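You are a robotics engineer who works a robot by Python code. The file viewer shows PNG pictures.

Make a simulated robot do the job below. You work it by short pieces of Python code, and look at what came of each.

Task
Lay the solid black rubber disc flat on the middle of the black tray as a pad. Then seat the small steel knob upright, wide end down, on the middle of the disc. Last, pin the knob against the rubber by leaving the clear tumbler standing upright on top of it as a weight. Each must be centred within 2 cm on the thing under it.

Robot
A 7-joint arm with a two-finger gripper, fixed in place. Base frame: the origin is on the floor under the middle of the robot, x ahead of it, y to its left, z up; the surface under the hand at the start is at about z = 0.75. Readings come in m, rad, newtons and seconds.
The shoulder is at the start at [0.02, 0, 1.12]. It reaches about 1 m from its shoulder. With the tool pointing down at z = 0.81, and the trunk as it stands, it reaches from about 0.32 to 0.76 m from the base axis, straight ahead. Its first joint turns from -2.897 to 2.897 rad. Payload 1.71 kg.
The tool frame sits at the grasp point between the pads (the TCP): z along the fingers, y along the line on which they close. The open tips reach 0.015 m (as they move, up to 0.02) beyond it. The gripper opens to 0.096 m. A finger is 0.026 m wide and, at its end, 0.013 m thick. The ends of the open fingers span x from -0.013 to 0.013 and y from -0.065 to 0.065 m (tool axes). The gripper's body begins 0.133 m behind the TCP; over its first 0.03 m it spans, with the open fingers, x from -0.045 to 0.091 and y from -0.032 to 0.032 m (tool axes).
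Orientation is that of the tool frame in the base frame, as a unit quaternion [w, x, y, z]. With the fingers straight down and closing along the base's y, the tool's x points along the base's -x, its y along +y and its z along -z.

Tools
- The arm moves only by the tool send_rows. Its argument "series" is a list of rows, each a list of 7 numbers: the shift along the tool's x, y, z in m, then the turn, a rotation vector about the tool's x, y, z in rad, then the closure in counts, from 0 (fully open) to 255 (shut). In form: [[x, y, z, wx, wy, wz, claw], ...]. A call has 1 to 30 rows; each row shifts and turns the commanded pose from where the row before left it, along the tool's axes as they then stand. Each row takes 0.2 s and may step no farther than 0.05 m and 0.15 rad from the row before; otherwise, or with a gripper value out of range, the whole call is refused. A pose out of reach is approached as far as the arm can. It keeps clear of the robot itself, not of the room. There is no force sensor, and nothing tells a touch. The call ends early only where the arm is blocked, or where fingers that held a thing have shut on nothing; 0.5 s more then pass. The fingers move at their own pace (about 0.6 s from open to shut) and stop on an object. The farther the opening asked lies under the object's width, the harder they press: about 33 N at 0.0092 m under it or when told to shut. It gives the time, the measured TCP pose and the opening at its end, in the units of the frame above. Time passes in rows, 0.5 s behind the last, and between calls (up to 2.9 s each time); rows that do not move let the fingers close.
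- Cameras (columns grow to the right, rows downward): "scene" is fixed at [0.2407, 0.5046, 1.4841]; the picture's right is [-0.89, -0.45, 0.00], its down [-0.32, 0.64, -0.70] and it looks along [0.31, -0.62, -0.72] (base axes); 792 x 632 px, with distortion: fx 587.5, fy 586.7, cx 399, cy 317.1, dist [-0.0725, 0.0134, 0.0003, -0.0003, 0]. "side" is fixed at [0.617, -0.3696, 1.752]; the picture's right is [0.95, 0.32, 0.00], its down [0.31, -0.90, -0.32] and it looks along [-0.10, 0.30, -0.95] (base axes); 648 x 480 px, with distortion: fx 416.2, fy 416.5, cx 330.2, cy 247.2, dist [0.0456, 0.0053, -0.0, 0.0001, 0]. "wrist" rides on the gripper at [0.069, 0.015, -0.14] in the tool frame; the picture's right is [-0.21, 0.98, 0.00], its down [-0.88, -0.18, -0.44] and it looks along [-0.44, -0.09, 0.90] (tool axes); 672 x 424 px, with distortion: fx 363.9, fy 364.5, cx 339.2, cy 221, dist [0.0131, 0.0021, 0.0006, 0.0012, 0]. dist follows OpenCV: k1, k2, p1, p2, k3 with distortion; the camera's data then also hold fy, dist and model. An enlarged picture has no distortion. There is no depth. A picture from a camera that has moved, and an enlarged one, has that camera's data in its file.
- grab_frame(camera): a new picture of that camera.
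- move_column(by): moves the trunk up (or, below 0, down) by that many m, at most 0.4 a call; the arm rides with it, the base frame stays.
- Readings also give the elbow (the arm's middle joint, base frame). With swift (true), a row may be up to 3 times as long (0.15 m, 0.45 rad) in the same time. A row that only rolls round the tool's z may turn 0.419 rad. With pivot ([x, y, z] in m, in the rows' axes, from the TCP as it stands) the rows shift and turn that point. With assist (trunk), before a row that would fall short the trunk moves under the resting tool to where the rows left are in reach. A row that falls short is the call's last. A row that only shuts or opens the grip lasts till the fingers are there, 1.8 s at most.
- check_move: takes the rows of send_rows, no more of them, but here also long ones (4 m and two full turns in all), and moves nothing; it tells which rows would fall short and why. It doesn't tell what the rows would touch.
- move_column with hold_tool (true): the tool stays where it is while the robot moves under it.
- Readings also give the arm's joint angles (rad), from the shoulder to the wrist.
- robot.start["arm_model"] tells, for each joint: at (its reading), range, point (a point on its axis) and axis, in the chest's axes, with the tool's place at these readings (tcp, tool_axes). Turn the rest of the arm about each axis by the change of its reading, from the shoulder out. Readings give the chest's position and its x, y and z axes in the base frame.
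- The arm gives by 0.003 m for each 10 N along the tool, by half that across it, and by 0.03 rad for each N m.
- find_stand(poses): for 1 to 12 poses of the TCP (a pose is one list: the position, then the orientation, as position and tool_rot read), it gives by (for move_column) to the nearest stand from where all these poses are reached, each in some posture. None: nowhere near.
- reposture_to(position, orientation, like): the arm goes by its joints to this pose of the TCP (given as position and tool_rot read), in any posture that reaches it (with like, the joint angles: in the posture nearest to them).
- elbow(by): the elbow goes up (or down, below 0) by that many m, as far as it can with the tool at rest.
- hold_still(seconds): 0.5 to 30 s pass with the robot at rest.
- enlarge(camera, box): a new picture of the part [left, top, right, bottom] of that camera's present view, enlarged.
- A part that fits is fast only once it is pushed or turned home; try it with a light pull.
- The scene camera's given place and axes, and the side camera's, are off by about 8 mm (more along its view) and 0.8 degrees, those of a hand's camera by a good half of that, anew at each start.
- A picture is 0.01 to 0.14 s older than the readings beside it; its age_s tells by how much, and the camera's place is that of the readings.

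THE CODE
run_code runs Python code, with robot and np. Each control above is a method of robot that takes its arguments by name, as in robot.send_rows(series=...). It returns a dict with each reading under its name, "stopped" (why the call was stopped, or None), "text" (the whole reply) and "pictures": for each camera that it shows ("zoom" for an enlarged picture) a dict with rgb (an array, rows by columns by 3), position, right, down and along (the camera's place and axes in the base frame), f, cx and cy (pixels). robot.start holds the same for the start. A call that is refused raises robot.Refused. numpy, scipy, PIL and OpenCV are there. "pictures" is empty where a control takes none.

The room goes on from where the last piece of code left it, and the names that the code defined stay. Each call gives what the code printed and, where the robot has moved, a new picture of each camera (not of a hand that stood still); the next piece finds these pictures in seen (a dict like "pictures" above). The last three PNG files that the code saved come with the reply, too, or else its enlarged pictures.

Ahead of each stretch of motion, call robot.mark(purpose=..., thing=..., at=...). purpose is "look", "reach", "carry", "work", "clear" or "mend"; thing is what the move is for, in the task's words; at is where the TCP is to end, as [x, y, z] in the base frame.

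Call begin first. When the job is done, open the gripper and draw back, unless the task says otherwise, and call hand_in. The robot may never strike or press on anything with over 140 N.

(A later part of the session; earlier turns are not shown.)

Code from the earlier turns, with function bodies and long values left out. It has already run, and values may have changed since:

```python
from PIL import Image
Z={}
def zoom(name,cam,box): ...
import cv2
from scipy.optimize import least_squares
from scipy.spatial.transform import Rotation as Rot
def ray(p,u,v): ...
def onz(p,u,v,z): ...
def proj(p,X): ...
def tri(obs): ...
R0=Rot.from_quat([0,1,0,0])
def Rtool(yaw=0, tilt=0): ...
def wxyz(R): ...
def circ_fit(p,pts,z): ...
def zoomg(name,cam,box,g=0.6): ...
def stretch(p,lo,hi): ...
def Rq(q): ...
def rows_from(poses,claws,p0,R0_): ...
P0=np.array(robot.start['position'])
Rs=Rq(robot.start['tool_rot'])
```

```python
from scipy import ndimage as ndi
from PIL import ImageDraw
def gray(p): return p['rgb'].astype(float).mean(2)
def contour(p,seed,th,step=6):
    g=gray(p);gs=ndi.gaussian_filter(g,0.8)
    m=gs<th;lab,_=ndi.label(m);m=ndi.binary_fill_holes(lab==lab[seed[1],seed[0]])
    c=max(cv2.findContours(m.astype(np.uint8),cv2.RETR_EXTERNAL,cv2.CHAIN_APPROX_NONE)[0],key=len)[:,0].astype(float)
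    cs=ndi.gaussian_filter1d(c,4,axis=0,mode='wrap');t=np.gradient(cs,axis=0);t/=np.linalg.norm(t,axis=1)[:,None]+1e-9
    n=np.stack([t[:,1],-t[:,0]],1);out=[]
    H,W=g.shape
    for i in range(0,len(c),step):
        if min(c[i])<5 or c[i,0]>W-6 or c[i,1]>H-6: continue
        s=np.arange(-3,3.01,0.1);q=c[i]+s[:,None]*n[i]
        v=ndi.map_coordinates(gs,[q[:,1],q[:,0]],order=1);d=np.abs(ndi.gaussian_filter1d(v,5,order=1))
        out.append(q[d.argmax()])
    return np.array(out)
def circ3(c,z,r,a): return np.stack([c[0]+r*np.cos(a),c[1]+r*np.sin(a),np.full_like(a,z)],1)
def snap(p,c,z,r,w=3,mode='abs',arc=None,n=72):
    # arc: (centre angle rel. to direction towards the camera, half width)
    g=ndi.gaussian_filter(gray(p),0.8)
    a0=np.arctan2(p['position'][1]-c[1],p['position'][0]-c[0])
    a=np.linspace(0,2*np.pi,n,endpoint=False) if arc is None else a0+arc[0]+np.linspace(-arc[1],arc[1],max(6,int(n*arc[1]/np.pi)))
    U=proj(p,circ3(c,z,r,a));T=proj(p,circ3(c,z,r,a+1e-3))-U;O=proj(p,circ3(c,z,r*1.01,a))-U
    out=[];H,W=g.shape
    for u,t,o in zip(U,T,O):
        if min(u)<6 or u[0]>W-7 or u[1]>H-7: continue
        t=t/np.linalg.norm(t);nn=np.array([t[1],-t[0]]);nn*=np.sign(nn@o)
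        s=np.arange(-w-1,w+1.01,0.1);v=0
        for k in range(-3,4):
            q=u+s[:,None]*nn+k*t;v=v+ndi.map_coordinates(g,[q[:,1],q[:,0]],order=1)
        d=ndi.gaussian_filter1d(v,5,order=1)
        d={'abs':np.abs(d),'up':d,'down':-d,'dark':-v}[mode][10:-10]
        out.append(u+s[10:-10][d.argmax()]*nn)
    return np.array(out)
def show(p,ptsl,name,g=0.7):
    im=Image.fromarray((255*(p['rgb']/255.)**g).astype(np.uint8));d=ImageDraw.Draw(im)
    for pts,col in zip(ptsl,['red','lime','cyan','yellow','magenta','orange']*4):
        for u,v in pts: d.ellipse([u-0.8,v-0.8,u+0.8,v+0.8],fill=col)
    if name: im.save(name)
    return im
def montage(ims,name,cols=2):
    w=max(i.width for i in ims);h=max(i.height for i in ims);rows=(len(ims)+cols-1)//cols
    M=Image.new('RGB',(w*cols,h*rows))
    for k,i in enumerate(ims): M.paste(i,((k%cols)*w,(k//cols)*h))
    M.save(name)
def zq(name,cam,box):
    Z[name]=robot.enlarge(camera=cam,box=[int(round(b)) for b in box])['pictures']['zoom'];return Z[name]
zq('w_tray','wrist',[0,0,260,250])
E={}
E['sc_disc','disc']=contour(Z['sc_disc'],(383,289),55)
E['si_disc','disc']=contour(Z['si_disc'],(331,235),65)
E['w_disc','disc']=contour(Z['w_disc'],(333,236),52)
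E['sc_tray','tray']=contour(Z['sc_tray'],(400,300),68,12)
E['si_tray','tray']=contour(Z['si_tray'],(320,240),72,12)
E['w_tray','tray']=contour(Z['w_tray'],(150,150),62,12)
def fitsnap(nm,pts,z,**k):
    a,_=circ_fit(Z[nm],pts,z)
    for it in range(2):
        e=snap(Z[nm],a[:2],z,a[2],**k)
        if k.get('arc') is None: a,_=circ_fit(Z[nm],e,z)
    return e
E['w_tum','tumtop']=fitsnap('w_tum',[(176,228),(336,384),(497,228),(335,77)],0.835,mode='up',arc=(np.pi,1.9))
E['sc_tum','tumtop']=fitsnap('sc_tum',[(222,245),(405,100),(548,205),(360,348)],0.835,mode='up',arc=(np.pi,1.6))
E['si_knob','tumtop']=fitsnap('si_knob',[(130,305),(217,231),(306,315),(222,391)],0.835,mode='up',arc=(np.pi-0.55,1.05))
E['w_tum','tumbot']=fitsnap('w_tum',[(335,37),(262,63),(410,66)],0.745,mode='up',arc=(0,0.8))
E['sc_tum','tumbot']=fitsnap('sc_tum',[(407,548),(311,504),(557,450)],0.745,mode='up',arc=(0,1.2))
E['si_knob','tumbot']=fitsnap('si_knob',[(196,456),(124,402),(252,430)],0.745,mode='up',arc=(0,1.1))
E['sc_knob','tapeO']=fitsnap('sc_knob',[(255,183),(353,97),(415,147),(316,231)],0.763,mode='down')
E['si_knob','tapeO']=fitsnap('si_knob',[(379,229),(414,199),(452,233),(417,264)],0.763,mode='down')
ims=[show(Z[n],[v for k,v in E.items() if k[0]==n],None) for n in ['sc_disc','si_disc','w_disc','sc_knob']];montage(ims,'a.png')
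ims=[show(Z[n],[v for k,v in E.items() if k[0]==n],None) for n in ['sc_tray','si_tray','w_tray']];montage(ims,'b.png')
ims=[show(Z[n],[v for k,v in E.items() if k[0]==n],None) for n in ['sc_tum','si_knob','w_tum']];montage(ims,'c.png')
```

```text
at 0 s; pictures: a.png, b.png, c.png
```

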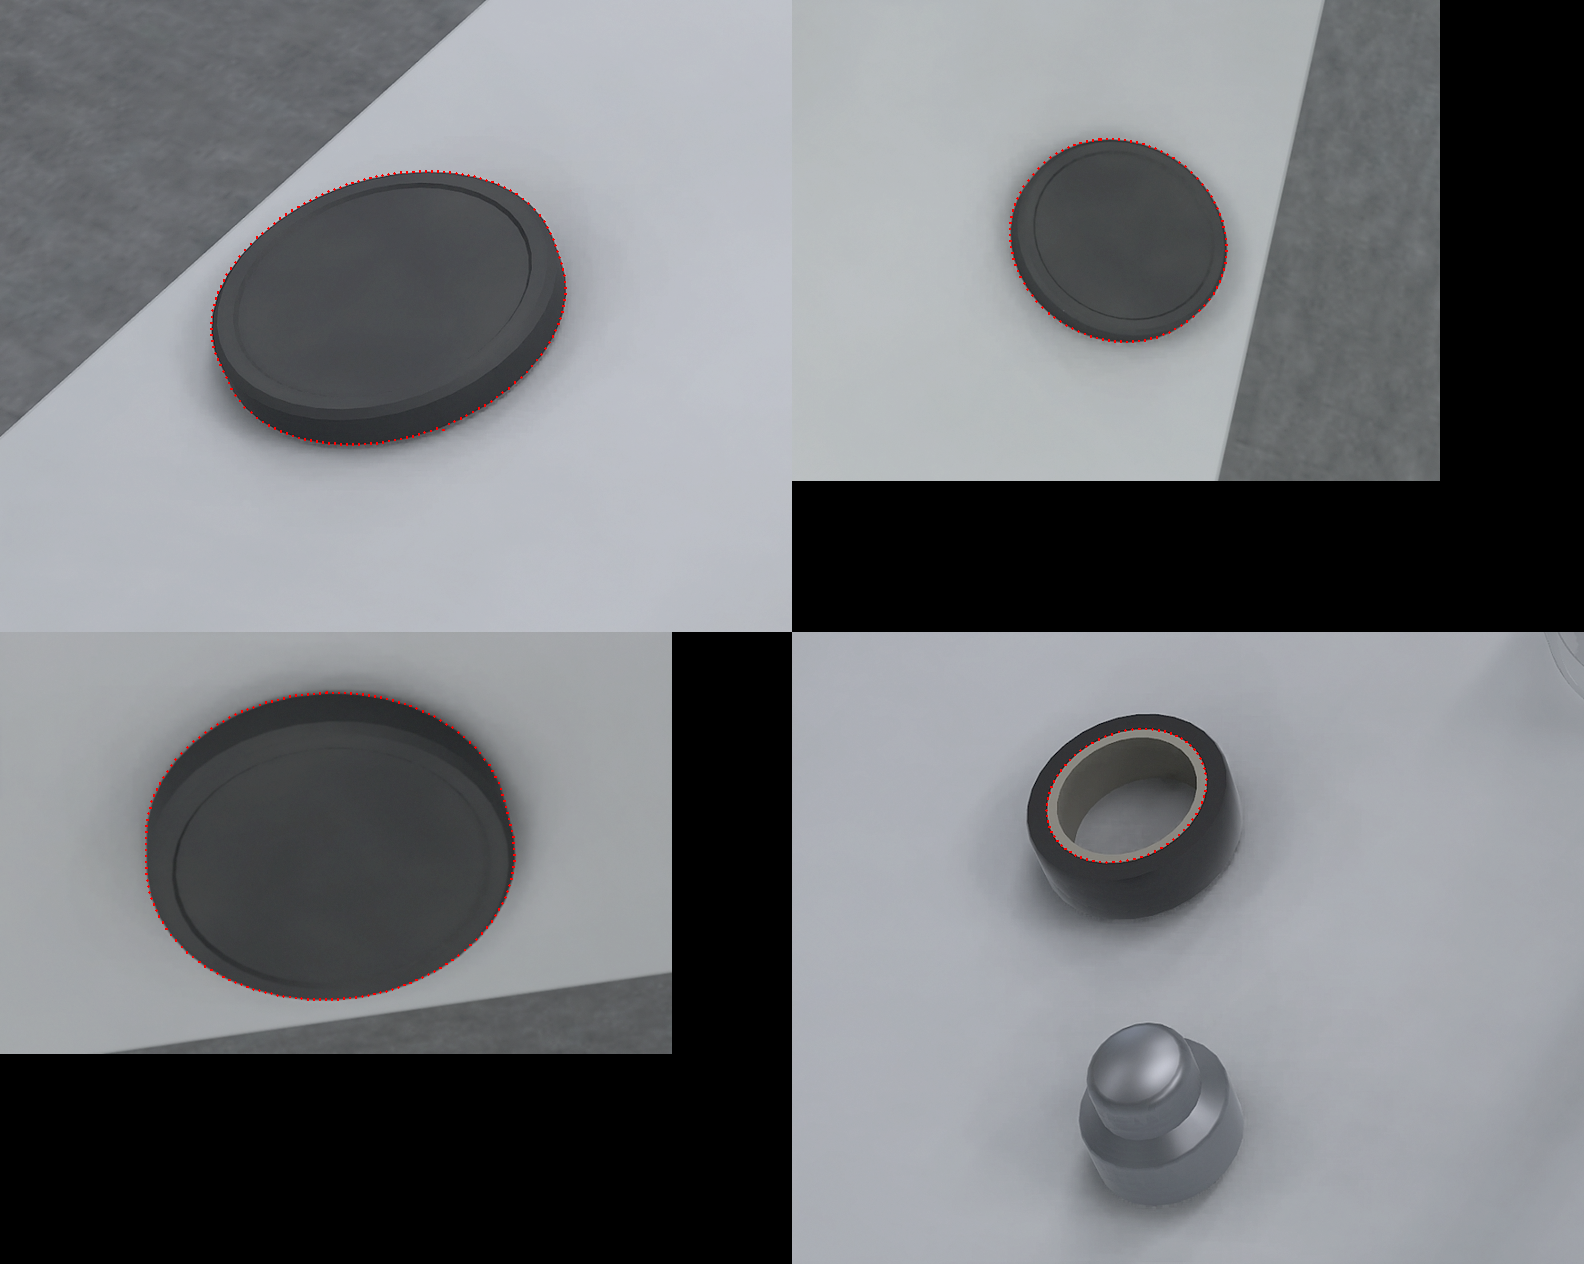

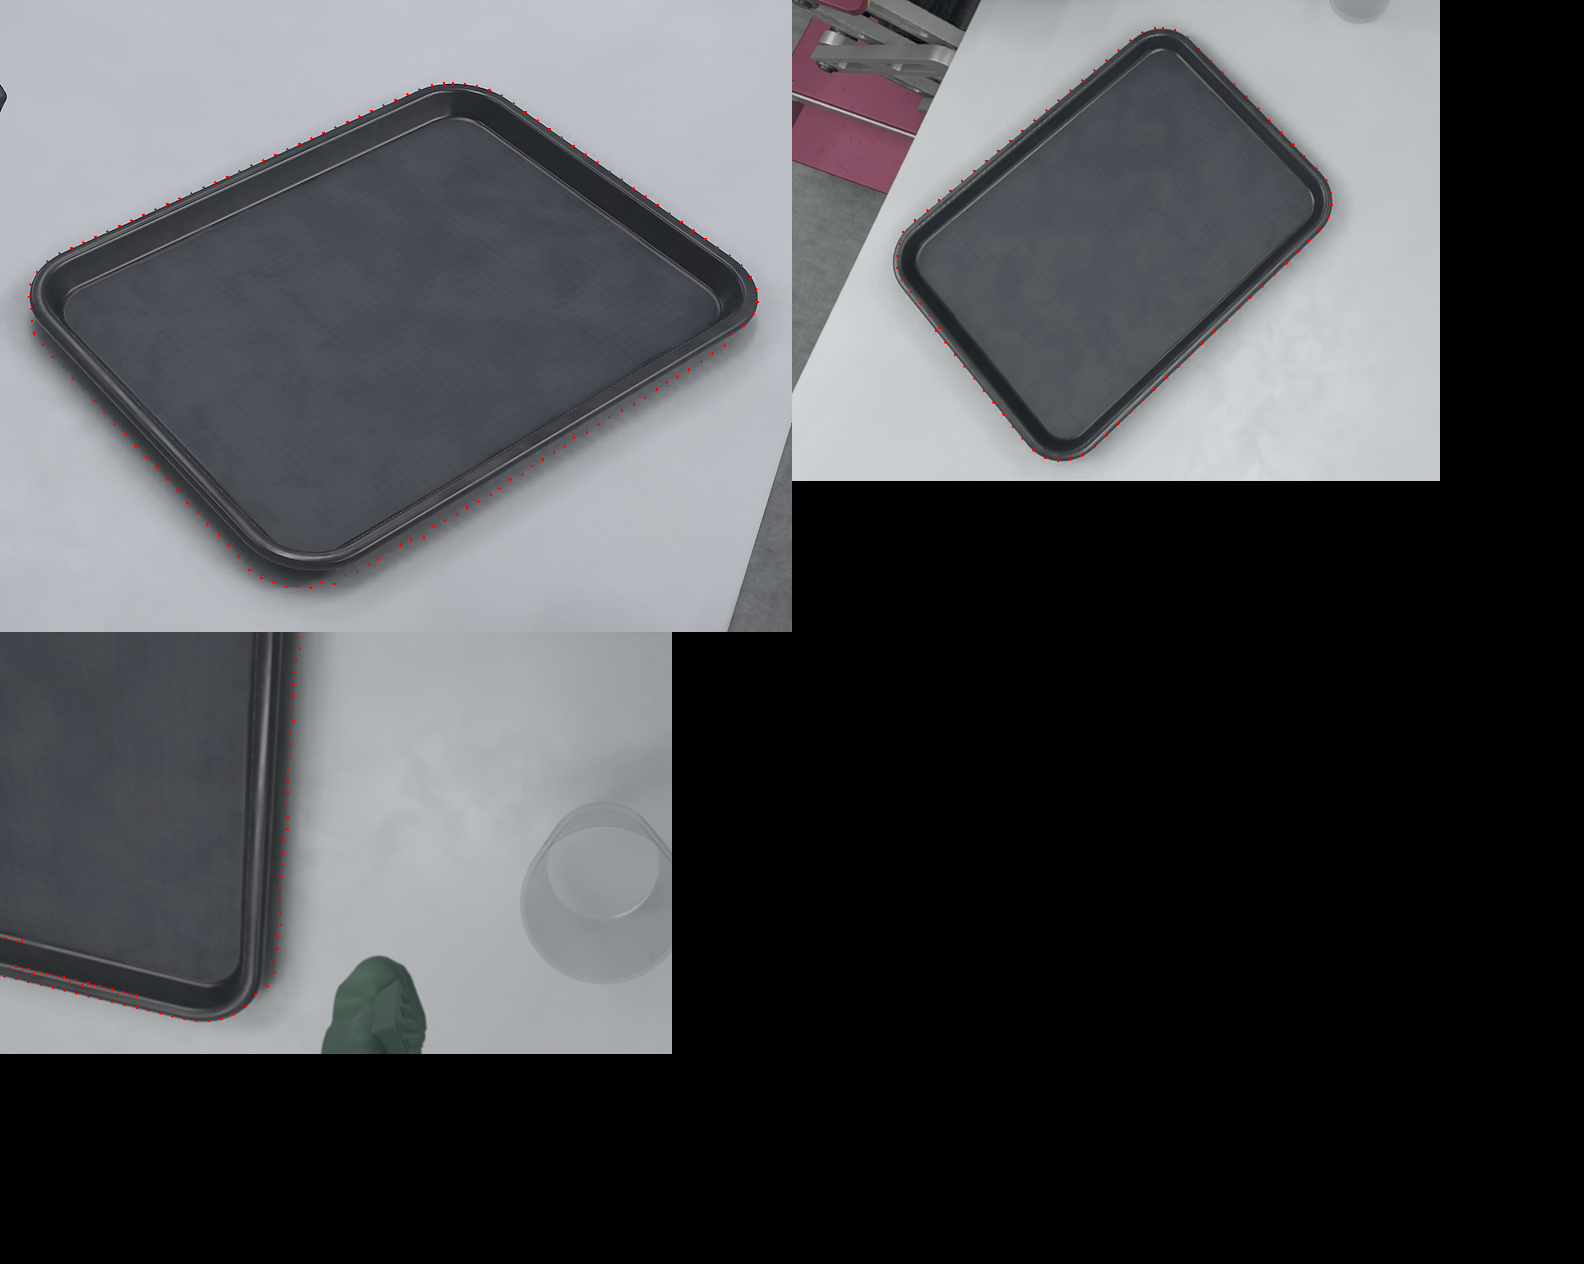

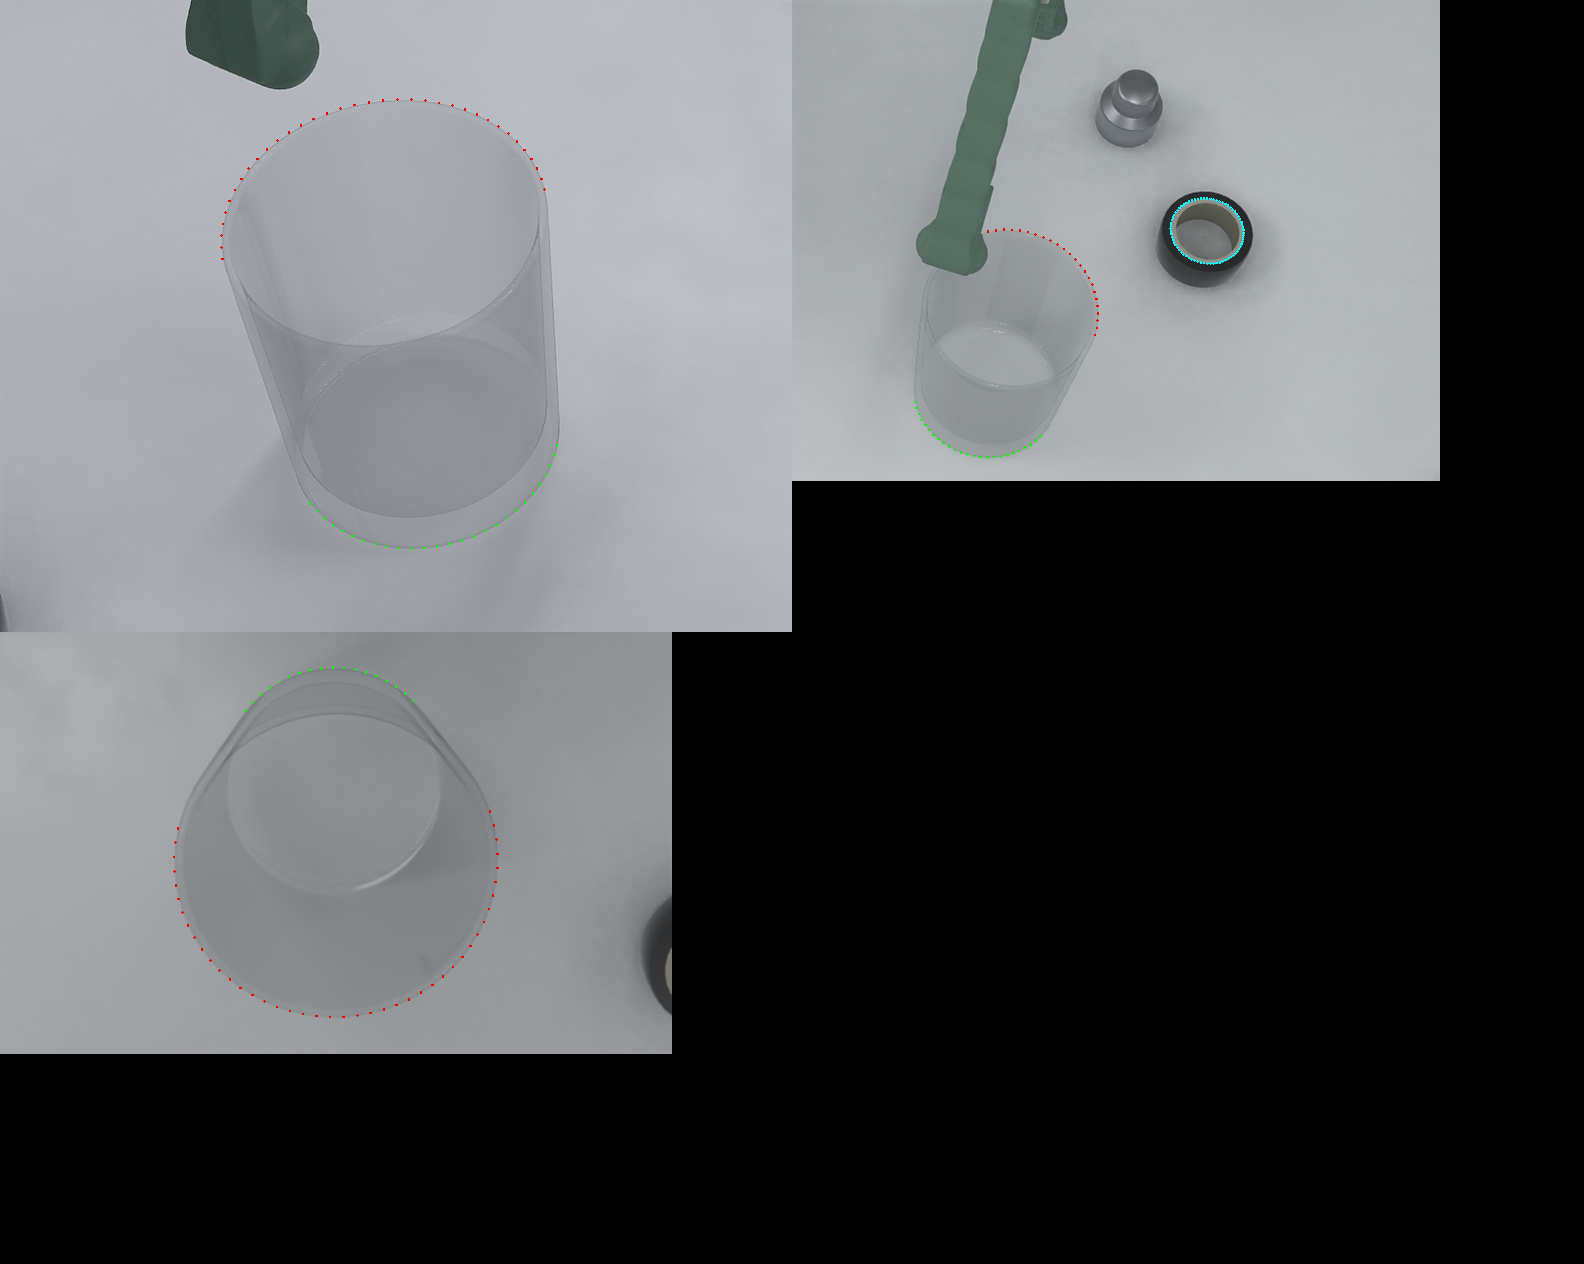

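```python
e=E['sc_tray','tray'];E['sc_tray','tray']=np.vstack([e[e[:,1]<308],[(310,570)]])
E['w_tray','tray']=np.array([(30,350),(100,367),(160,381),(205,389),(235,383),(256,363)],float)
# knob rings
E['w_knob','knobbot']=fitsnap('w_knob',[(214,220),(250,143),(318,110)],0.745,mode='up',arc=(0,0.9))
E['sc_knob','knobbot']=fitsnap('sc_knob',[(357,572),(420,551),(451,498)],0.745,mode='up',arc=(0.3,0.9))
E['si_knob','knobbot']=fitsnap('si_knob',[(304,125),(335,147),(358,138)],0.745,mode='up',arc=(0,1.0))
E['w_knob','knobsh']=np.array([(250,240),(322,310),(275,296),(365,126),(420,153),(434,180),(283,164)],float)
E['sc_knob','knobsh']=np.array([(287,485),(345,535),(437,452),(420,417),(405,409),(400,519)],float)
E['si_knob','knobsh']=np.array([(308,102),(340,131),(371,107),(317,84)],float)
E['w_knob','knobhb']=np.array([(288,238),(312,187),(368,160),(300,272)],float)
E['sc_knob','knobhb']=np.array([(345,507),(388,492),(409,455),(315,497)],float)
E['w_knob','knobht']=np.array([(449,228),(372,303),(425,279),(436,192)],float)
E['sc_knob','knobht']=np.array([(356,391),(295,443),(315,406),(388,403)],float)
E['si_knob','knobht']=np.array([(344,69),(366,89),(329,75),(359,75)],float)
# finger landmarks: (picture, name, sx, sy, u, v)
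F=[('w_fL','pu',1,-1,344,203),('w_fL','pu',-1,-1,403,347),('w_fL','pl',1,-1,351,99),('w_fL','pb',1,-1,290,211),
   ('sc_f2','pu',1,-1,381,324),('sc_f2','pu',-1,-1,228,272),('sc_f2','pl',1,-1,441,472),('sc_f2','pb',1,-1,403,286),
   ('w_fR','pu',1,1,240,226),('w_fR','pu',-1,1,248,391),('w_fR','pl',1,1,238,121),
   ('sc_fing','pu',1,1,342,388),('si_fing','pu',-1,-1,307,320)]
POSE={0:(P0,Rs)};PI={}
def camof(n): return {'sc':'scene','si':'side','w_':'wrist'}[n[:2]]
def Cm(p): 
    M=np.stack([p['right'],p['down'],p['along']],1);u,_,vt=np.linalg.svd(M);return u@vt
prm=dict(scene=np.zeros(6),side=np.zeros(6),wrist=np.zeros(6),zt=np.array([0.745]),
  disc=np.array([0.865,0.1,0.044,0.010,0.0015,0.002]),tum=np.array([0.6,0.103,0.04,0.037,0.09]),
  tape=np.array([0.68,0.21,0.018,0.02]),knob=np.array([0.622,0.273,0.017,0.015,0.012,0.027,0.036,0.012]),
  tray=np.array([0.44,-0.28,0.95,0.2,0.15,0.03,0.022]),
  pu=np.array([0.009,0.044,-0.012]),pl=np.array([0.009,0.05,0.006]),pb=np.array([0.009,0.05,-0.014]),pose0=np.zeros(6))
def fixcam(p,cam,q,k=None):
    C=Cm(p);o=np.array(p['position'],float);d=q[cam]
    o=o+C@d[:3];C=C@Rot.from_rotvec(d[3:]).as_matrix()
    if cam=='wrist' and k is not None:
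        dp=q['pose%d'%k];Rr=Rot.from_rotvec(dp[3:]).as_matrix();t=POSE[k][0]
        o=t+dp[:3]+Rr@(o-t);C=Rr@C
    r=dict(p);r.update(position=o,right=C[:,0],down=C[:,1],along=C[:,2]);return r
def cal(n,q=None): return fixcam(Z[n],camof(n),q or prm,PI.get(n,0))
def toolpose(k,q=None):
    q=q or prm;dp=q['pose%d'%k];return POSE[k][0]+dp[:3],Rot.from_rotvec(dp[3:])*POSE[k][1]
def rays(p,U):
    U=np.asarray(U,float)
    return ((U[:,0:1]-p['cx'])/p['f'])*p['right']+((U[:,1:2]-p['cy'])/p['f'])*p['down']+p['along']
def hit(p,U,z):
    d=rays(p,U);t=(z-p['position'][2])/d[:,2];return p['position']+d*t[:,None],t
def rev(p,U,c,prof):
    r=[]
    for z,rad in prof:
        X,t=hit(p,U,z);r.append((np.linalg.norm(X[:,:2]-c,axis=1)-rad)*p['f']/t)
    return np.min(r,0)
def traysdf(X,T):
    d=X[:,:2]-T[:2];c,s=np.cos(T[2]),np.sin(T[2]);l=np.abs(np.stack([d@[c,s],d@[-s,c]],1))-(T[3:5]-T[5])
    return np.linalg.norm(np.maximum(l,0),axis=1)+np.minimum(l.max(1),0)-T[5]
def feat(p,U,f,q):
    zt=q['zt'][0];D=q['disc'];T=q['tum'];K=q['knob']
    if f=='disc': return rev(p,U,D[:2],[(zt+D[3]*k,D[2]) for k in (0,.25,.5,.75,1)]+[(zt+D[3]+D[4],D[2]-D[5])])
    if f=='tumtop': return rev(p,U,T[:2],[(zt+T[4],T[2])])
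    if f=='tumbot': return rev(p,U,T[:2],[(zt,T[3])])
    if f=='tapeO': return rev(p,U,q['tape'][:2],[(zt+q['tape'][3],q['tape'][2])])
    if f=='knobbot': return rev(p,U,K[:2],[(zt,K[2])])
    if f=='knobsh': return rev(p,U,K[:2],[(zt+K[3],K[2])])
    if f=='knobhb': return rev(p,U,K[:2],[(zt+K[5],K[4])])
    if f=='knobht': return rev(p,U,K[:2],[(zt+K[6],K[7])])
    if f=='tray':
        X,t=hit(p,U,zt+q['tray'][6]);return traysdf(X,q['tray'])*p['f']/t
    return EXTRA[f](p,U,q)
EXTRA={};PRI=[]
def resid(q,det=False):
    R={};cs={}
    def cc(n):
        if n not in cs: cs[n]=cal(n,q)
        return cs[n]
    for (n,f),U in E.items():
        R[n,f]=feat(cc(n),U,f,q)*min(1,np.sqrt(12/len(U)))/(0.7 if len(U)>10 else 1.3)
    for i,(n,l,sx,sy,u,v) in enumerate(F):
        t,Rr=toolpose(PI.get(n,0),q);X=t+Rr.apply(q[l]*[sx,sy,1]);p=cc(n)
        sig=np.hypot(1.2,0.0003*p['f']/((X-p['position'])@p['along']))
        R[n,l,sx,sy]=(proj(p,X)[0]-[u,v])/sig
    for c in('scene','side'): R['pr',c]=q[c]/np.array([.006,.006,.010,.009,.009,.009])
    R['pr','wrist']=q['wrist']/np.array([.003,.003,.005,.005,.005,.005])
    for k in POSE: R['pr',k]=q['pose%d'%k]/np.array([.0004]*3+[.0015]*3)
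    R['pr','d']=np.array([(q['disc'][4]-.0015)/.0005,(q['disc'][5]-.002)/.0005,(q['zt'][0]-.75)/.006])
    for i,f in enumerate(PRI): R['prx',i]=np.atleast_1d(f(q))
    return R if det else np.concatenate(list(R.values()))
def solve(verbose=True):
    global prm,SD
    keys=list(prm);sz=np.cumsum([0]+[len(prm[k]) for k in keys])
    un=lambda x:{k:x[sz[i]:sz[i+1]] for i,k in enumerate(keys)}
    r=least_squares(lambda x:resid(un(x)),np.concatenate([prm[k] for k in keys]),loss='soft_l1',x_scale=0.002,max_nfev=80)
    prm=un(r.x);SD=un(np.sqrt(np.diag(np.linalg.pinv(r.jac.T@r.jac))))
    for k in keys: print(k,prm[k],'+-',SD[k])
    if verbose: print({k:round(float(np.sqrt(np.mean(v**2))),1) for k,v in resid(prm,True).items() if np.sqrt(np.mean(v**2))>0.8})
solve()
```

```text
scene [ 0.006  -0.0044  0.0024 -0.0036  0.0007 -0.0078] +- [0.002  0.0032 0.0061 0.0011 0.0023 0.0023]
side [-0.0018  0.0039  0.0008  0.0078  0.0081 -0.005 ] +- [0.0021 0.0028 0.0076 0.0015 0.0016 0.003 ]
wrist [-0.0011  0.0076  0.007   0.0004 -0.0011 -0.0048] +- [0.0003 0.0019 0.0038 0.0017 0.0021 0.0026]
zt [0.7497] +- [0.0051]
disc [0.8656 0.0986 0.0438 0.01   0.0015 0.002 ] +- [0.0025 0.001  0.0004 0.0003 0.0005 0.0005]
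tum [0.6017 0.1013 0.0397 0.0348 0.0912] +- [0.0006 0.0005 0.0003 0.0003 0.0008]
tape [0.6807 0.2133 0.0179 0.0169] +- [0.0011 0.0011 0.0002 0.0002]
knob [0.6257 0.2711 0.0159 0.0162 0.011  0.0205 0.0313 0.0105] +- [0.0009 0.0015 0.0002 0.0003 0.0002 0.0007 0.0006 0.0002]
tray [ 0.4349 -0.2525  1.084   0.2038  0.1523  0.0475  0.0176] +- [0.0017 0.0031 0.0035 0.0017 0.0013 0.0011 0.0007]
pu [ 0.0084  0.0414 -0.0215] +- [0.0002 0.0004 0.0043]
pl [0.0089 0.0482 0.0035] +- [0.0005 0.0007 0.0044]
pb [ 0.0092  0.0457 -0.0232] +- [0.0009 0.0011 0.0045]
pose0 [ 0.      0.     -0.      0.0002  0.0002 -0.0003] +- [0.0004 0.0004 0.0004 0.0014 0.0015 0.0015]
{('sc_knob', 'knobbot'): 0.9, ('w_knob', 'knobsh'): 1.2, ('sc_knob', 'knobsh'): 1.1, ('w_fL', 'pu', 1, -1): 0.8, ('sc_f2', 'pu', 1, -1): 1.9, ('sc_f2', 'pl', 1, -1): 0.9, ('pr', 'wrist'): 1.2}
at 0 s; pictures: none, as the robot has not moved
```

```python
from math import comb
CMD=[P0.copy(),Rs,0.0]
def bez(C,t):
    n=len(C)-1;t=np.atleast_1d(t)[:,None]
    return sum(comb(n,i)*t**i*(1-t)**(n-i)*np.array(C[i],float) for i in range(n+1))
def ease(u,a=0.3):
    s=np.linspace(0,1,501);v=np.minimum(1,np.minimum(s,1-s)/a);v=np.sin(v*np.pi/2);c=np.cumsum(v);c=(c-c[0])/(c[-1]-c[0]);return np.interp(u,s,c)
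def sm(x,a,b): x=np.clip((x-a)/(b-a),0,1);return x*x*(3-2*x)
def plan(ctrl,Rend=None,claw=None,n=None,vmax=0.04,rot=(0,1),cl=(0,1),start=None):
    p0,Ra,c0=start or CMD
    Rend=Ra if Rend is None else Rend;claw=c0 if claw is None else claw
    T=np.linspace(0,1,400);B=bez([p0]+list(ctrl),T);L=np.r_[0,np.cumsum(np.linalg.norm(np.diff(B,axis=0),axis=1))]
    rv=(Ra.inv()*Rend).as_rotvec()
    if n is None: n=int(max(2,np.ceil(L[-1]*1.28/vmax),np.ceil(np.linalg.norm(rv)*1.5/(rot[1]-rot[0])/0.135)))
    u=np.arange(1,n+1)/n;P=bez([p0]+list(ctrl),np.interp(ease(u)*L[-1],L,T)) if L[-1]>1e-9 else np.tile(p0,(n,1))
    return [(P[i],Ra*Rot.from_rotvec(rv*sm(u[i],*rot)),c0+(claw-c0)*sm(u[i],*cl)) for i in range(n)]
def torows(W): return rows_from([(w[0],w[1]) for w in W],[round(w[2]) for w in W],CMD[0],CMD[1])
def go(W,check=True,**k):
    global last
    rows=torows(W)
    if check:
        t=robot.check_move(series=rows)['text']
        if 'every row' not in t: print(t);return None
    last=robot.send_rows(series=rows,**k)
    CMD[:]=[np.array(W[-1][0]),W[-1][1],round(W[-1][2])]
    print(last['text']);print('stopped',last['stopped'],'rows',len(rows))
    print('cmd',CMD[0],'err',np.array(last['position'])-CMD[0],'rot err',(Rq(last['tool_rot'])*CMD[1].inv()).as_rotvec())
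    return last
Rd=Rtool(0.116,np.radians(30));zd=Rd.apply([0,0,1])
gd=np.array([0.8656,0.0986,0.769])-0.006*np.array([np.cos(.116),np.sin(.116),0])
pre=gd-0.05*zd
W=plan([[0.72,0.10,0.975],pre-0.07*zd,pre],Rd)
for w in W: print(w[0])
robot.mark(purpose='reach',thing='black rubber disc',at=[float(v) for v in gd])
go(W);
```

```text
[0.5839 0.1023 0.9852]
[0.6084 0.1018 0.9817]
[0.6423 0.1008 0.9735]
[0.6777 0.0995 0.9602]
[0.7112 0.098  0.9425]
[0.7423 0.0965 0.9209]
[0.7707 0.0952 0.8959]
[0.7962 0.0942 0.868 ]
[0.8172 0.094  0.8403]
[0.8304 0.0946 0.8198]
[0.8348 0.095  0.8123]
time: 2.7
position: [0.8341, 0.095, 0.8108]
tool_rot: [0.256, -0.055, 0.965, 0.014]
grip_width: 0.096
joint angles: [-0.161, 1.203, -0.089, 1.052, 0.178, 0.36, -0.112]
elbow: [0.4042, 0.0587, 1.2307]
joints allow a turn about the tool's z of: [3.665, -3.491]
trunk travel left (down, up): [-0.199, 0.187]
chest position: [0.0184, -0.0004, 1.119]
chest axes: [[0.9999, 0.0004, -0.0168], [-0.0004, 1.0, 0.0], [0.0168, 0.0, 0.9999]]
stopped None rows 11
cmd [0.8348 0.095  0.8123] err [-0.0007 -0.     -0.0015] rot err [-0.0017  0.0049 -0.0024]
at 3 s; pictures: scene, wrist, side
```

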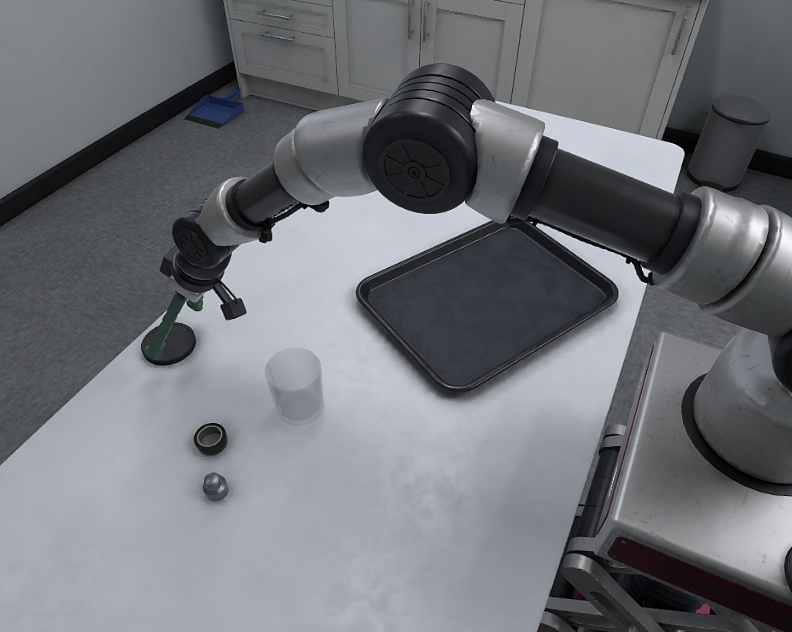

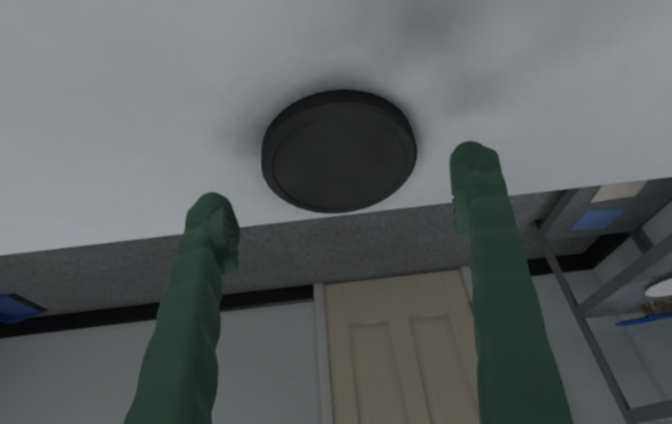

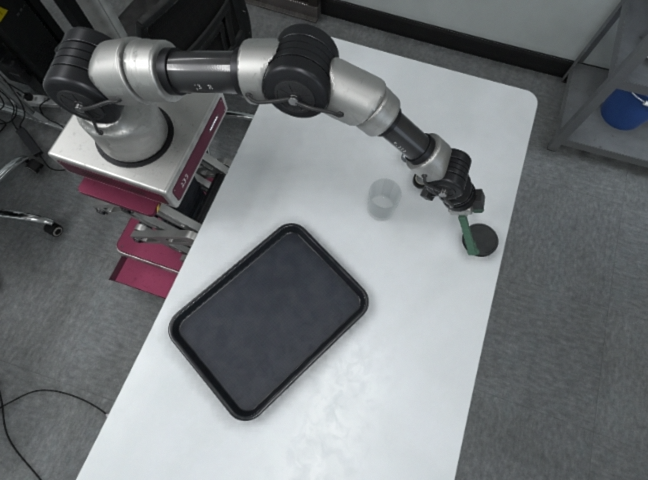

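```python
r=robot.enlarge(camera='wrist',box=[235,80,445,222]);print(r['text']);Z['w_disc1']=r['pictures']['zoom']
zq('sc_f1','scene',[120,285,220,375]);zq('si_f1','side',[435,200,515,270])
for n in('w_disc1','sc_f1','si_f1'): PI[n]=1
for k,(p,t,R) in enumerate([(Z['w_disc'],P0,Rs),(Z['w_disc1'],np.array(last['position']),Rq(last['tool_rot']))]):
    print(R.inv().apply(p['position']-t),(R.inv().as_matrix()@Cm(p)).T.ravel())
E['w_disc1','disc']=contour(Z['w_disc1'],(336,210),45,10)
show(Z['w_disc1'],[E['w_disc1','disc']],'a.png')
POSE[1]=(np.array(last['position']),Rq(last['tool_rot']));prm['pose1']=np.zeros(6)
def fmarks(n):
    t,R=toolpose(PI[n]);return [proj(cal(n),np.array([t+R.apply(prm[l]*[sx,sy,1]) for sx in(1,-1) for sy in (1,-1)])) for l in('pu','pl','pb')]
show(Z['sc_f1'],fmarks('sc_f1'),'b.png',0.55);show(Z['si_f1'],fmarks('si_f1'),'c.png',0.55)
print(fmarks('sc_f1'),fmarks('si_f1'))
```

```text
2.98 times; it has an f, cx and cy of its own
[ 0.0696  0.0161 -0.1397] [-0.2073  0.9783  0.0009 -0.8761 -0.1853 -0.4451 -0.4353 -0.0931  0.8955]
[ 0.0696  0.0158 -0.1407] [-0.2049  0.9788  0.0003 -0.8775 -0.1836 -0.4431 -0.4337 -0.091   0.8965]
[array([[374.7925, 388.5871],
       [593.6016, 136.353 ],
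       [306.7776, 345.035 ],
       [530.1216,  94.6278]]), array([[338.3758, 462.1478],
       [589.7681, 170.2801],
       [267.289 , 416.9231],
       [524.075 , 127.2037]]), array([[366.9567, 401.1501],
       [609.0057, 121.9012],
       [292.359 , 353.4389],
       [539.8964,  76.4025]])] [array([[300.4991,  68.2416],
       [274.2088, 283.477 ],
       [350.121 ,  66.9078],
       [324.9442, 284.0462]]), array([[315.6049,  82.9469],
       [285.9543, 329.9674],
       [367.2429,  81.6965],
       [338.9245, 330.9969]]), array([[298.5633,  54.9073],
       [269.3604, 293.1148],
       [352.7063,  53.3238],
       [324.8503, 293.8329]])]
at 3 s; pictures: a.png, b.png, c.png
```

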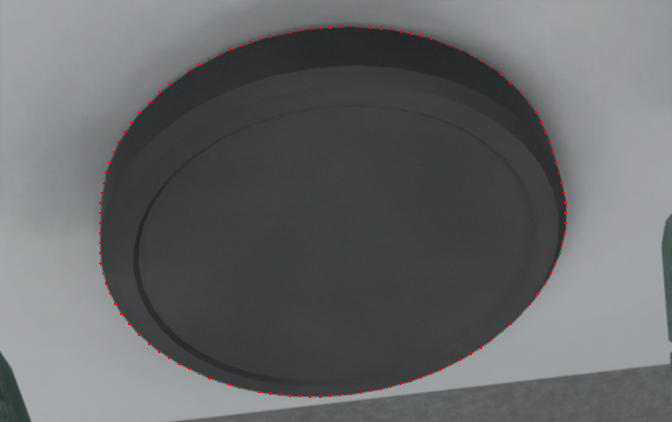

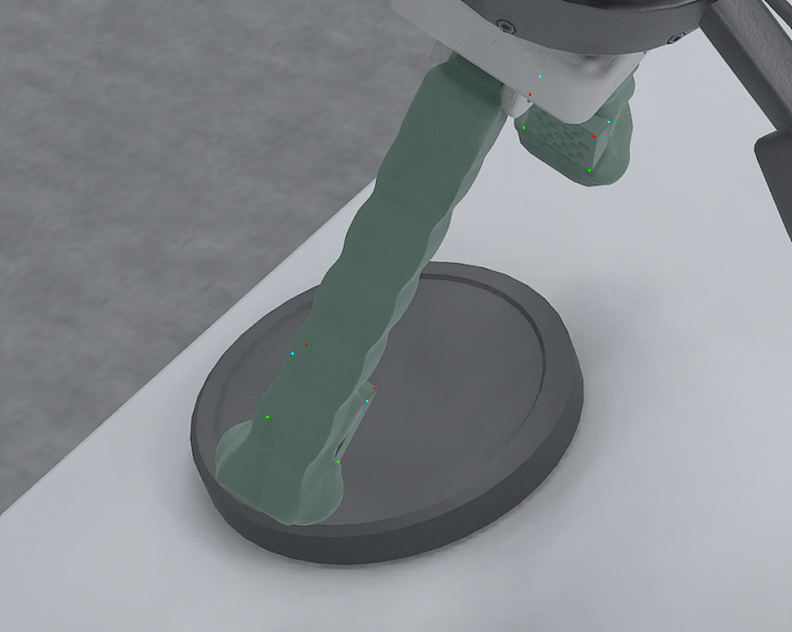

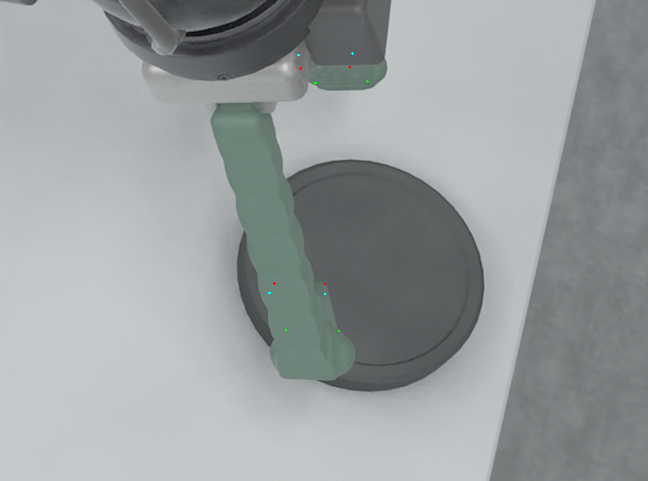

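```python
sa,sp=0.2058,0.4447;ca,cp=np.sqrt(1-sa**2),np.sqrt(1-sp**2)
CT=np.array([[-sa,ca,0],[-cp*ca,-cp*sa,-sp],[-sp*ca,-sp*sa,cp]]).T
R_=Cm(Z['w_disc'])@CT.T;PT=R_.T@(Z['w_disc']['position']-P0);print(PT,wxyz(Rot.from_matrix(R_)))
def pose_from(p):
    R=Cm(p)@CT.T;return np.array(p['position'])-R@PT,Rot.from_matrix(R)
POSE[0]=pose_from(Z['w_disc']);POSE[1]=pose_from(Z['w_disc1']);print(POSE[1][0],wxyz(POSE[1][1]))
r=robot.grab_frame(camera='wrist');print(r['text'],r['pictures']['wrist']['position'],Z['w_disc1']['position'])
F+=[('sc_f1','pu',1,1,376,390),('sc_f1','pl',1,1,339,461),('sc_f1','pu',1,-1,597,137),('sc_f1','pl',1,-1,591,171),('si_f1','pu',-1,-1,325,281),('si_f1','pl',-1,-1,338,330)]
solve()
# finger outline in tool coords: intersect rays with the finger's mid plane
def ontool(n,U,ax,val):
    t,R=toolpose(PI.get(n,0));p=cal(n);o=R.inv().apply(p['position']-t);d=R.inv().apply(rays(p,U))
    return o+d*((val-o[ax])/d[:,ax])[:,None]
print(ontool('sc_f2',[(463,537),(515,515),(537,460)],0,0.009))
print(ontool('sc_f2',[(302,477),(330,497)],0,-0.009))
print(ontool('sc_fing',[(300,552)],0,0.009),ontool('sc_fing',[(231,521)],0,-0.009))
def tritool(obs):
    A=np.zeros((3,3));b=np.zeros(3);L=[]
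    for n,sx,sy,u,v in obs:
        t,R=toolpose(PI.get(n,0));p=cal(n);S=np.array([sx,sy,1]);o=R.inv().apply(p['position']-t)*S;d=R.inv().apply(rays(p,[(u,v)]))[0]*S;d/=np.linalg.norm(d)
        M=np.eye(3)-np.outer(d,d);A+=M;b+=M@o;L.append((o,M))
    X=np.linalg.solve(A,b);return X,[round(float(np.linalg.norm(M@(X-o))),4) for o,M in L]
print('nail corner',tritool([('sc_fing',1,1,301,552),('sc_fing',-1,1,231,521),('sc_f1',1,1,292,524),('sc_f1',-1,1,216,476),('si_f1',1,-1,281,377),('si_f1',-1,-1,335,379),('si_fing',1,-1,239,396),('si_fing',-1,-1,284,408),('w_fR',1,1,396,80),('w_fL',1,-1,217,112)]))
```

```text
[ 0.0696  0.0159 -0.1398] [-0.0008726142633471743, -0.00021718876459707692, 0.9999994684353323, 0.0005044823494895366]
[0.8335 0.0949 0.8114] [0.2551438311467031, -0.055456503971282635, 0.9652115693321947, 0.013886252998834923]
taken [0.7029 0.096  0.8985] [0.7029 0.096  0.8985]
scene [ 0.006  -0.0038  0.001  -0.0031  0.0012 -0.0072] +- [0.0013 0.0014 0.0017 0.001  0.0014 0.0013]
side [-0.0023  0.0048 -0.001   0.0082  0.0082 -0.0043] +- [0.0016 0.0018 0.002  0.0014 0.0014 0.0017]
wrist [-0.0009  0.0074  0.0066  0.0001 -0.0018 -0.0045] +- [0.0003 0.0008 0.0012 0.0016 0.0018 0.0017]
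zt [0.7491] +- [0.0017]
disc [0.8661 0.0982 0.0439 0.0099 0.0018 0.0018] +- [0.0008 0.0004 0.0001 0.0002 0.0003 0.0004]
tum [0.6017 0.1012 0.0398 0.0349 0.0913] +- [0.0005 0.0004 0.0001 0.0001 0.0003]
tape [0.6809 0.2133 0.018  0.0168] +- [0.0005 0.0005 0.0001 0.0002]
knob [0.6258 0.2714 0.0159 0.0162 0.0111 0.0205 0.0313 0.0105] +- [0.0005 0.0006 0.0001 0.0003 0.0002 0.0007 0.0005 0.0002]
tray [ 0.4343 -0.2533  1.0834  0.2042  0.1526  0.0475  0.0178] +- [0.0009 0.0011 0.0023 0.0006 0.0005 0.001  0.0007]
pu [ 0.0086  0.0416 -0.0211] +- [0.0002 0.0002 0.0016]
pl [0.0089 0.0485 0.0039] +- [0.0002 0.0003 0.0016]
pb [ 0.0091  0.0461 -0.0228] +- [0.0009 0.001  0.0021]
pose0 [ 0.     -0.0001 -0.      0.0005  0.0004 -0.0005] +- [0.0004 0.0004 0.0004 0.0014 0.0014 0.0015]
pose1 [-0.      0.0001  0.     -0.0002 -0.0002 -0.0001] +- [0.0004 0.0004 0.0004 0.0013 0.0014 0.0014]
{('sc_knob', 'knobbot'): 0.9, ('w_knob', 'knobsh'): 1.2, ('sc_knob', 'knobsh'): 1.1, ('w_fL', 'pu', 1, -1): 1.2, ('sc_f2', 'pu', 1, -1): 1.6, ('sc_f2', 'pl', 1, -1): 0.9, ('w_fR', 'pu', 1, 1): 0.9, ('pr', 'wrist'): 1.2}
[[ 0.009  -0.0514  0.0152]
 [ 0.009  -0.0608  0.0198]
 [ 0.009  -0.0656  0.0162]]
[[-0.009  -0.0497  0.0131]
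 [-0.009  -0.0539  0.0193]]
[[0.009  0.0648 0.0088]] [[-0.009   0.0651  0.0075]]
nail corner (array([0.0092, 0.0653, 0.0074]), [0.0008, 0.0002, 0.0004, 0.0006, 0.0004, 0.0005, 0.0013, 0.001, 0.0008, 0.0002])
at 3 s; pictures: none, as the robot has not moved
```

```python
fw=np.array([np.cos(.116),np.sin(.116),0])
gd=np.array([0.8661,0.0982,0.7700])-0.0055*fw
robot.mark(purpose='reach',thing='black rubber disc',at=[float(v) for v in gd])
go(plan([gd],n=5));
def around(name,cam,X,hw,k=None):
    p=robot.grab_frame(camera=cam)['pictures'][cam];u,v=proj(fixcam(p,cam,prm),np.array(X,float))[0]
    H,W_=p['rgb'].shape[:2];hh=hw*H/W_
    zq(name,cam,[max(0,u-hw),max(0,v-hh),min(W_,u+hw),min(H,v+hh)])
    if k is not None: PI[name]=k
    return Z[name]
def newpose(k,n): POSE[k]=pose_from(Z[n]);prm['pose%d'%k]=np.zeros(6);print('rest pose',POSE[k][0],'err',POSE[k][0]-CMD[0],(POSE[k][1]*CMD[1].inv()).as_rotvec())
around('w_2','wrist',gd,190,2);around('sc_2','scene',gd,60,2);around('si_2','side',gd,50,2);newpose(2,'w_2')
A=np.linspace(0,2*np.pi,60)
for n,o in(('w_2','a.png'),('sc_2','b.png'),('si_2','c.png')):
    show(Z[n],fmarks(n)+[proj(cal(n),circ3(prm['disc'][:2],prm['zt'][0]+prm['disc'][3],prm['disc'][2],A))],o,0.55)
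```

```text
time: 4.8
position: [0.8601, 0.098, 0.7702]
tool_rot: [0.256, -0.054, 0.965, 0.015]
grip_width: 0.096
joint angles: [-0.154, 1.363, -0.099, 0.813, 0.175, 0.435, -0.093]
elbow: [0.4186, 0.0597, 1.1623]
joints allow a turn about the tool's z of: [3.316, -3.316]
trunk travel left (down, up): [-0.199, 0.187]
chest position: [0.0184, -0.0004, 1.119]
chest axes: [[0.9999, 0.0004, -0.0168], [-0.0004, 1.0, 0.0], [0.0168, 0.0, 0.9999]]
stopped None rows 5
cmd [0.8606 0.0976 0.77  ] err [-0.0005  0.0004  0.0002] rot err [ 0.0007  0.005  -0.0039]
rest pose [0.8596 0.0967 0.7707] err [-0.0011 -0.0009  0.0007] [ 0.0002  0.0034 -0.0026]
at 5 s; pictures: scene, wrist, side, a.png, b.png, c.png
```

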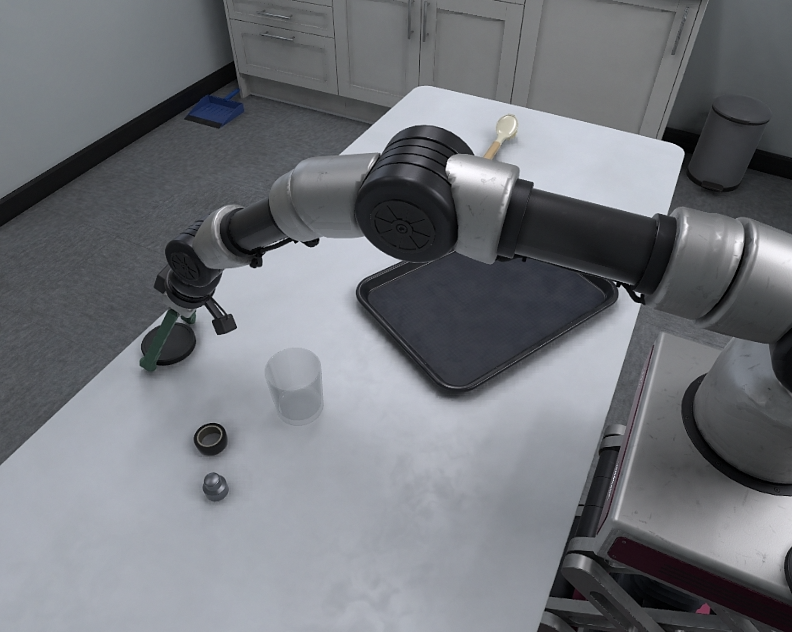

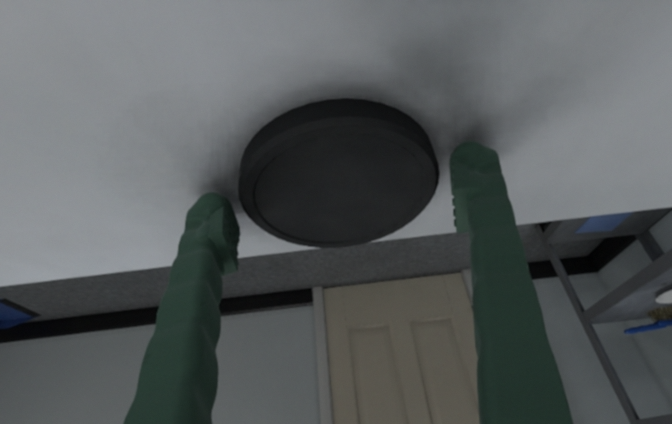

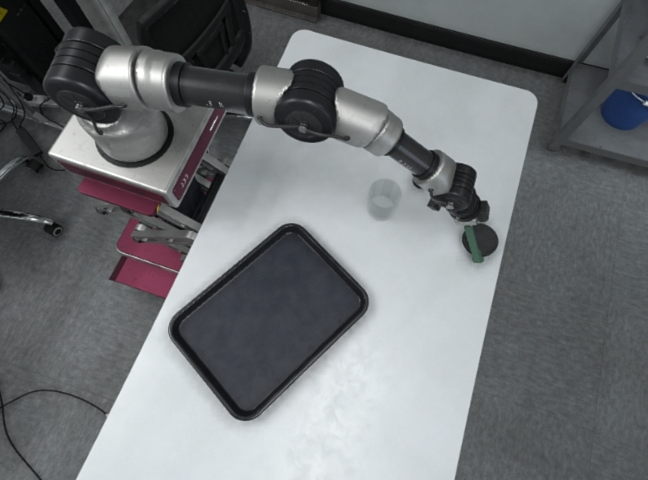

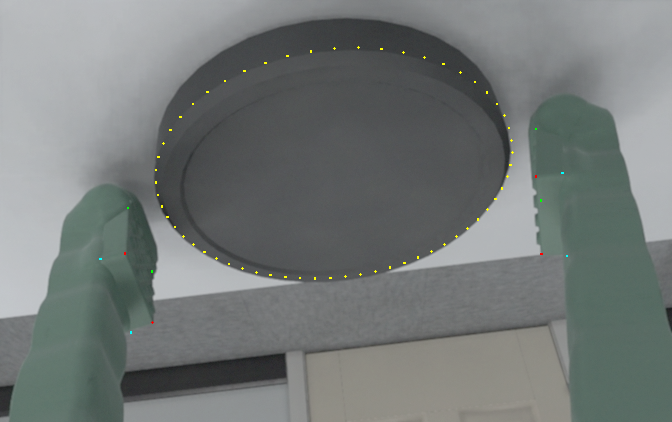

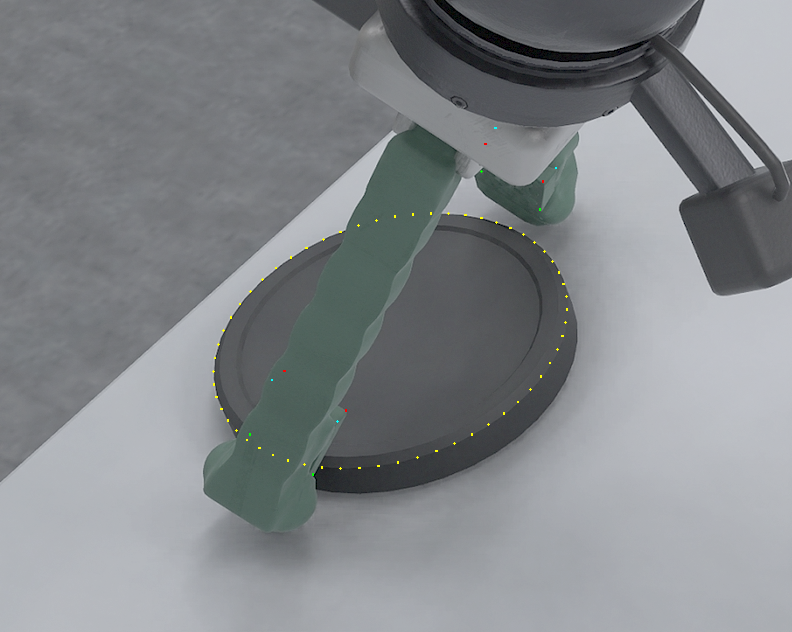

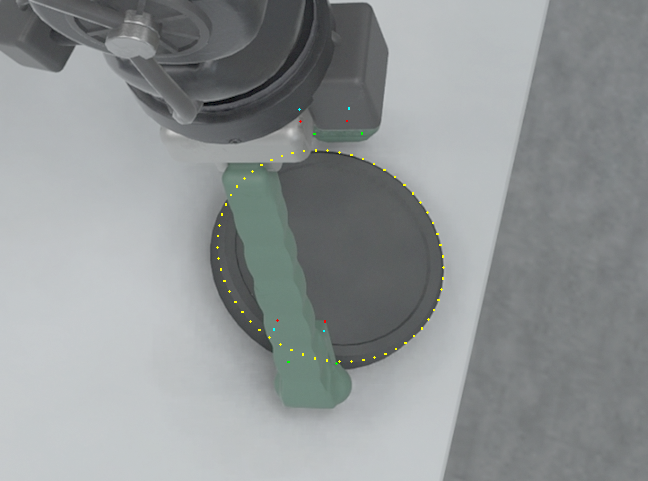

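```python
e=contour(Z['w_2'],(336,160),42,8);E['w_2','disc']=e
print(len(e),e.min(0),e.max(0))
if e[:,0].min()<140 or e[:,1].max()>290: E['w_2','disc']=e[(e[:,0]>150)&(e[:,0]<520)&(e[:,1]<283)]
solve()
t,R=toolpose(2);print(t,R.inv().apply(np.r_[prm['disc'][:2],prm['zt'][0]+0.01]-t),'tip clearance',(t+R.apply([0.009,0.0514,0.0152]))[2]-prm['zt'][0])
```

```text
112 [153.6  17.5] [509.9997 281.7   ]
scene [ 0.0058 -0.0039  0.0007 -0.003   0.0016 -0.0068] +- [0.0012 0.0013 0.0015 0.001  0.0013 0.0013]
side [-0.0026  0.0047 -0.0014  0.0081  0.0083 -0.0038] +- [0.0016 0.0017 0.0017 0.0014 0.0014 0.0016]
wrist [-0.0009  0.0075  0.0063  0.0001 -0.0024 -0.0044] +- [0.0003 0.0007 0.0011 0.0016 0.0018 0.0017]
zt [0.7493] +- [0.0014]
disc [0.8662 0.0979 0.0439 0.0099 0.0019 0.0019] +- [0.0007 0.0004 0.0001 0.0002 0.0003 0.0003]
tum [0.6017 0.1011 0.0398 0.0349 0.0913] +- [0.0005 0.0004 0.0001 0.0001 0.0003]
tape [0.681  0.2132 0.018  0.0168] +- [0.0005 0.0004 0.0001 0.0002]
knob [0.6259 0.2713 0.0159 0.0162 0.0111 0.0205 0.0313 0.0105] +- [0.0005 0.0005 0.0001 0.0003 0.0002 0.0007 0.0005 0.0002]
tray [ 0.4341 -0.2534  1.0829  0.2043  0.1527  0.0475  0.0178] +- [0.0009 0.001  0.0023 0.0006 0.0005 0.001  0.0007]
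pu [ 0.0086  0.0416 -0.0214] +- [0.0002 0.0002 0.0014]
pl [0.0089 0.0485 0.0037] +- [0.0002 0.0003 0.0015]
pb [ 0.0091  0.0461 -0.0231] +- [0.0009 0.001  0.002 ]
pose0 [ 0.     -0.0001  0.      0.0008  0.0004 -0.0007] +- [0.0004 0.0004 0.0004 0.0015 0.0013 0.0015]
pose1 [ 0.0002 -0.0001  0.     -0.0002 -0.0003 -0.0003] +- [0.0003 0.0003 0.0003 0.0013 0.0013 0.0015]
pose2 [-0.0002  0.0003 -0.     -0.0002  0.      0.    ] +- [0.0003 0.0003 0.0003 0.0014 0.0014 0.0015]
{('sc_knob', 'knobbot'): 0.9, ('w_knob', 'knobsh'): 1.2, ('sc_knob', 'knobsh'): 1.1, ('w_fL', 'pu', 1, -1): 1.2, ('sc_f2', 'pu', 1, -1): 1.6, ('sc_f2', 'pl', 1, -1): 0.9, ('w_fR', 'pu', 1, 1): 0.9, ('pr', 'wrist'): 1.2}
[0.8594 0.097  0.7707] [-0.0003  0.0002  0.0133] tip clearance 0.003746880991892798
at 5 s; pictures: none, as the robot has not moved
```

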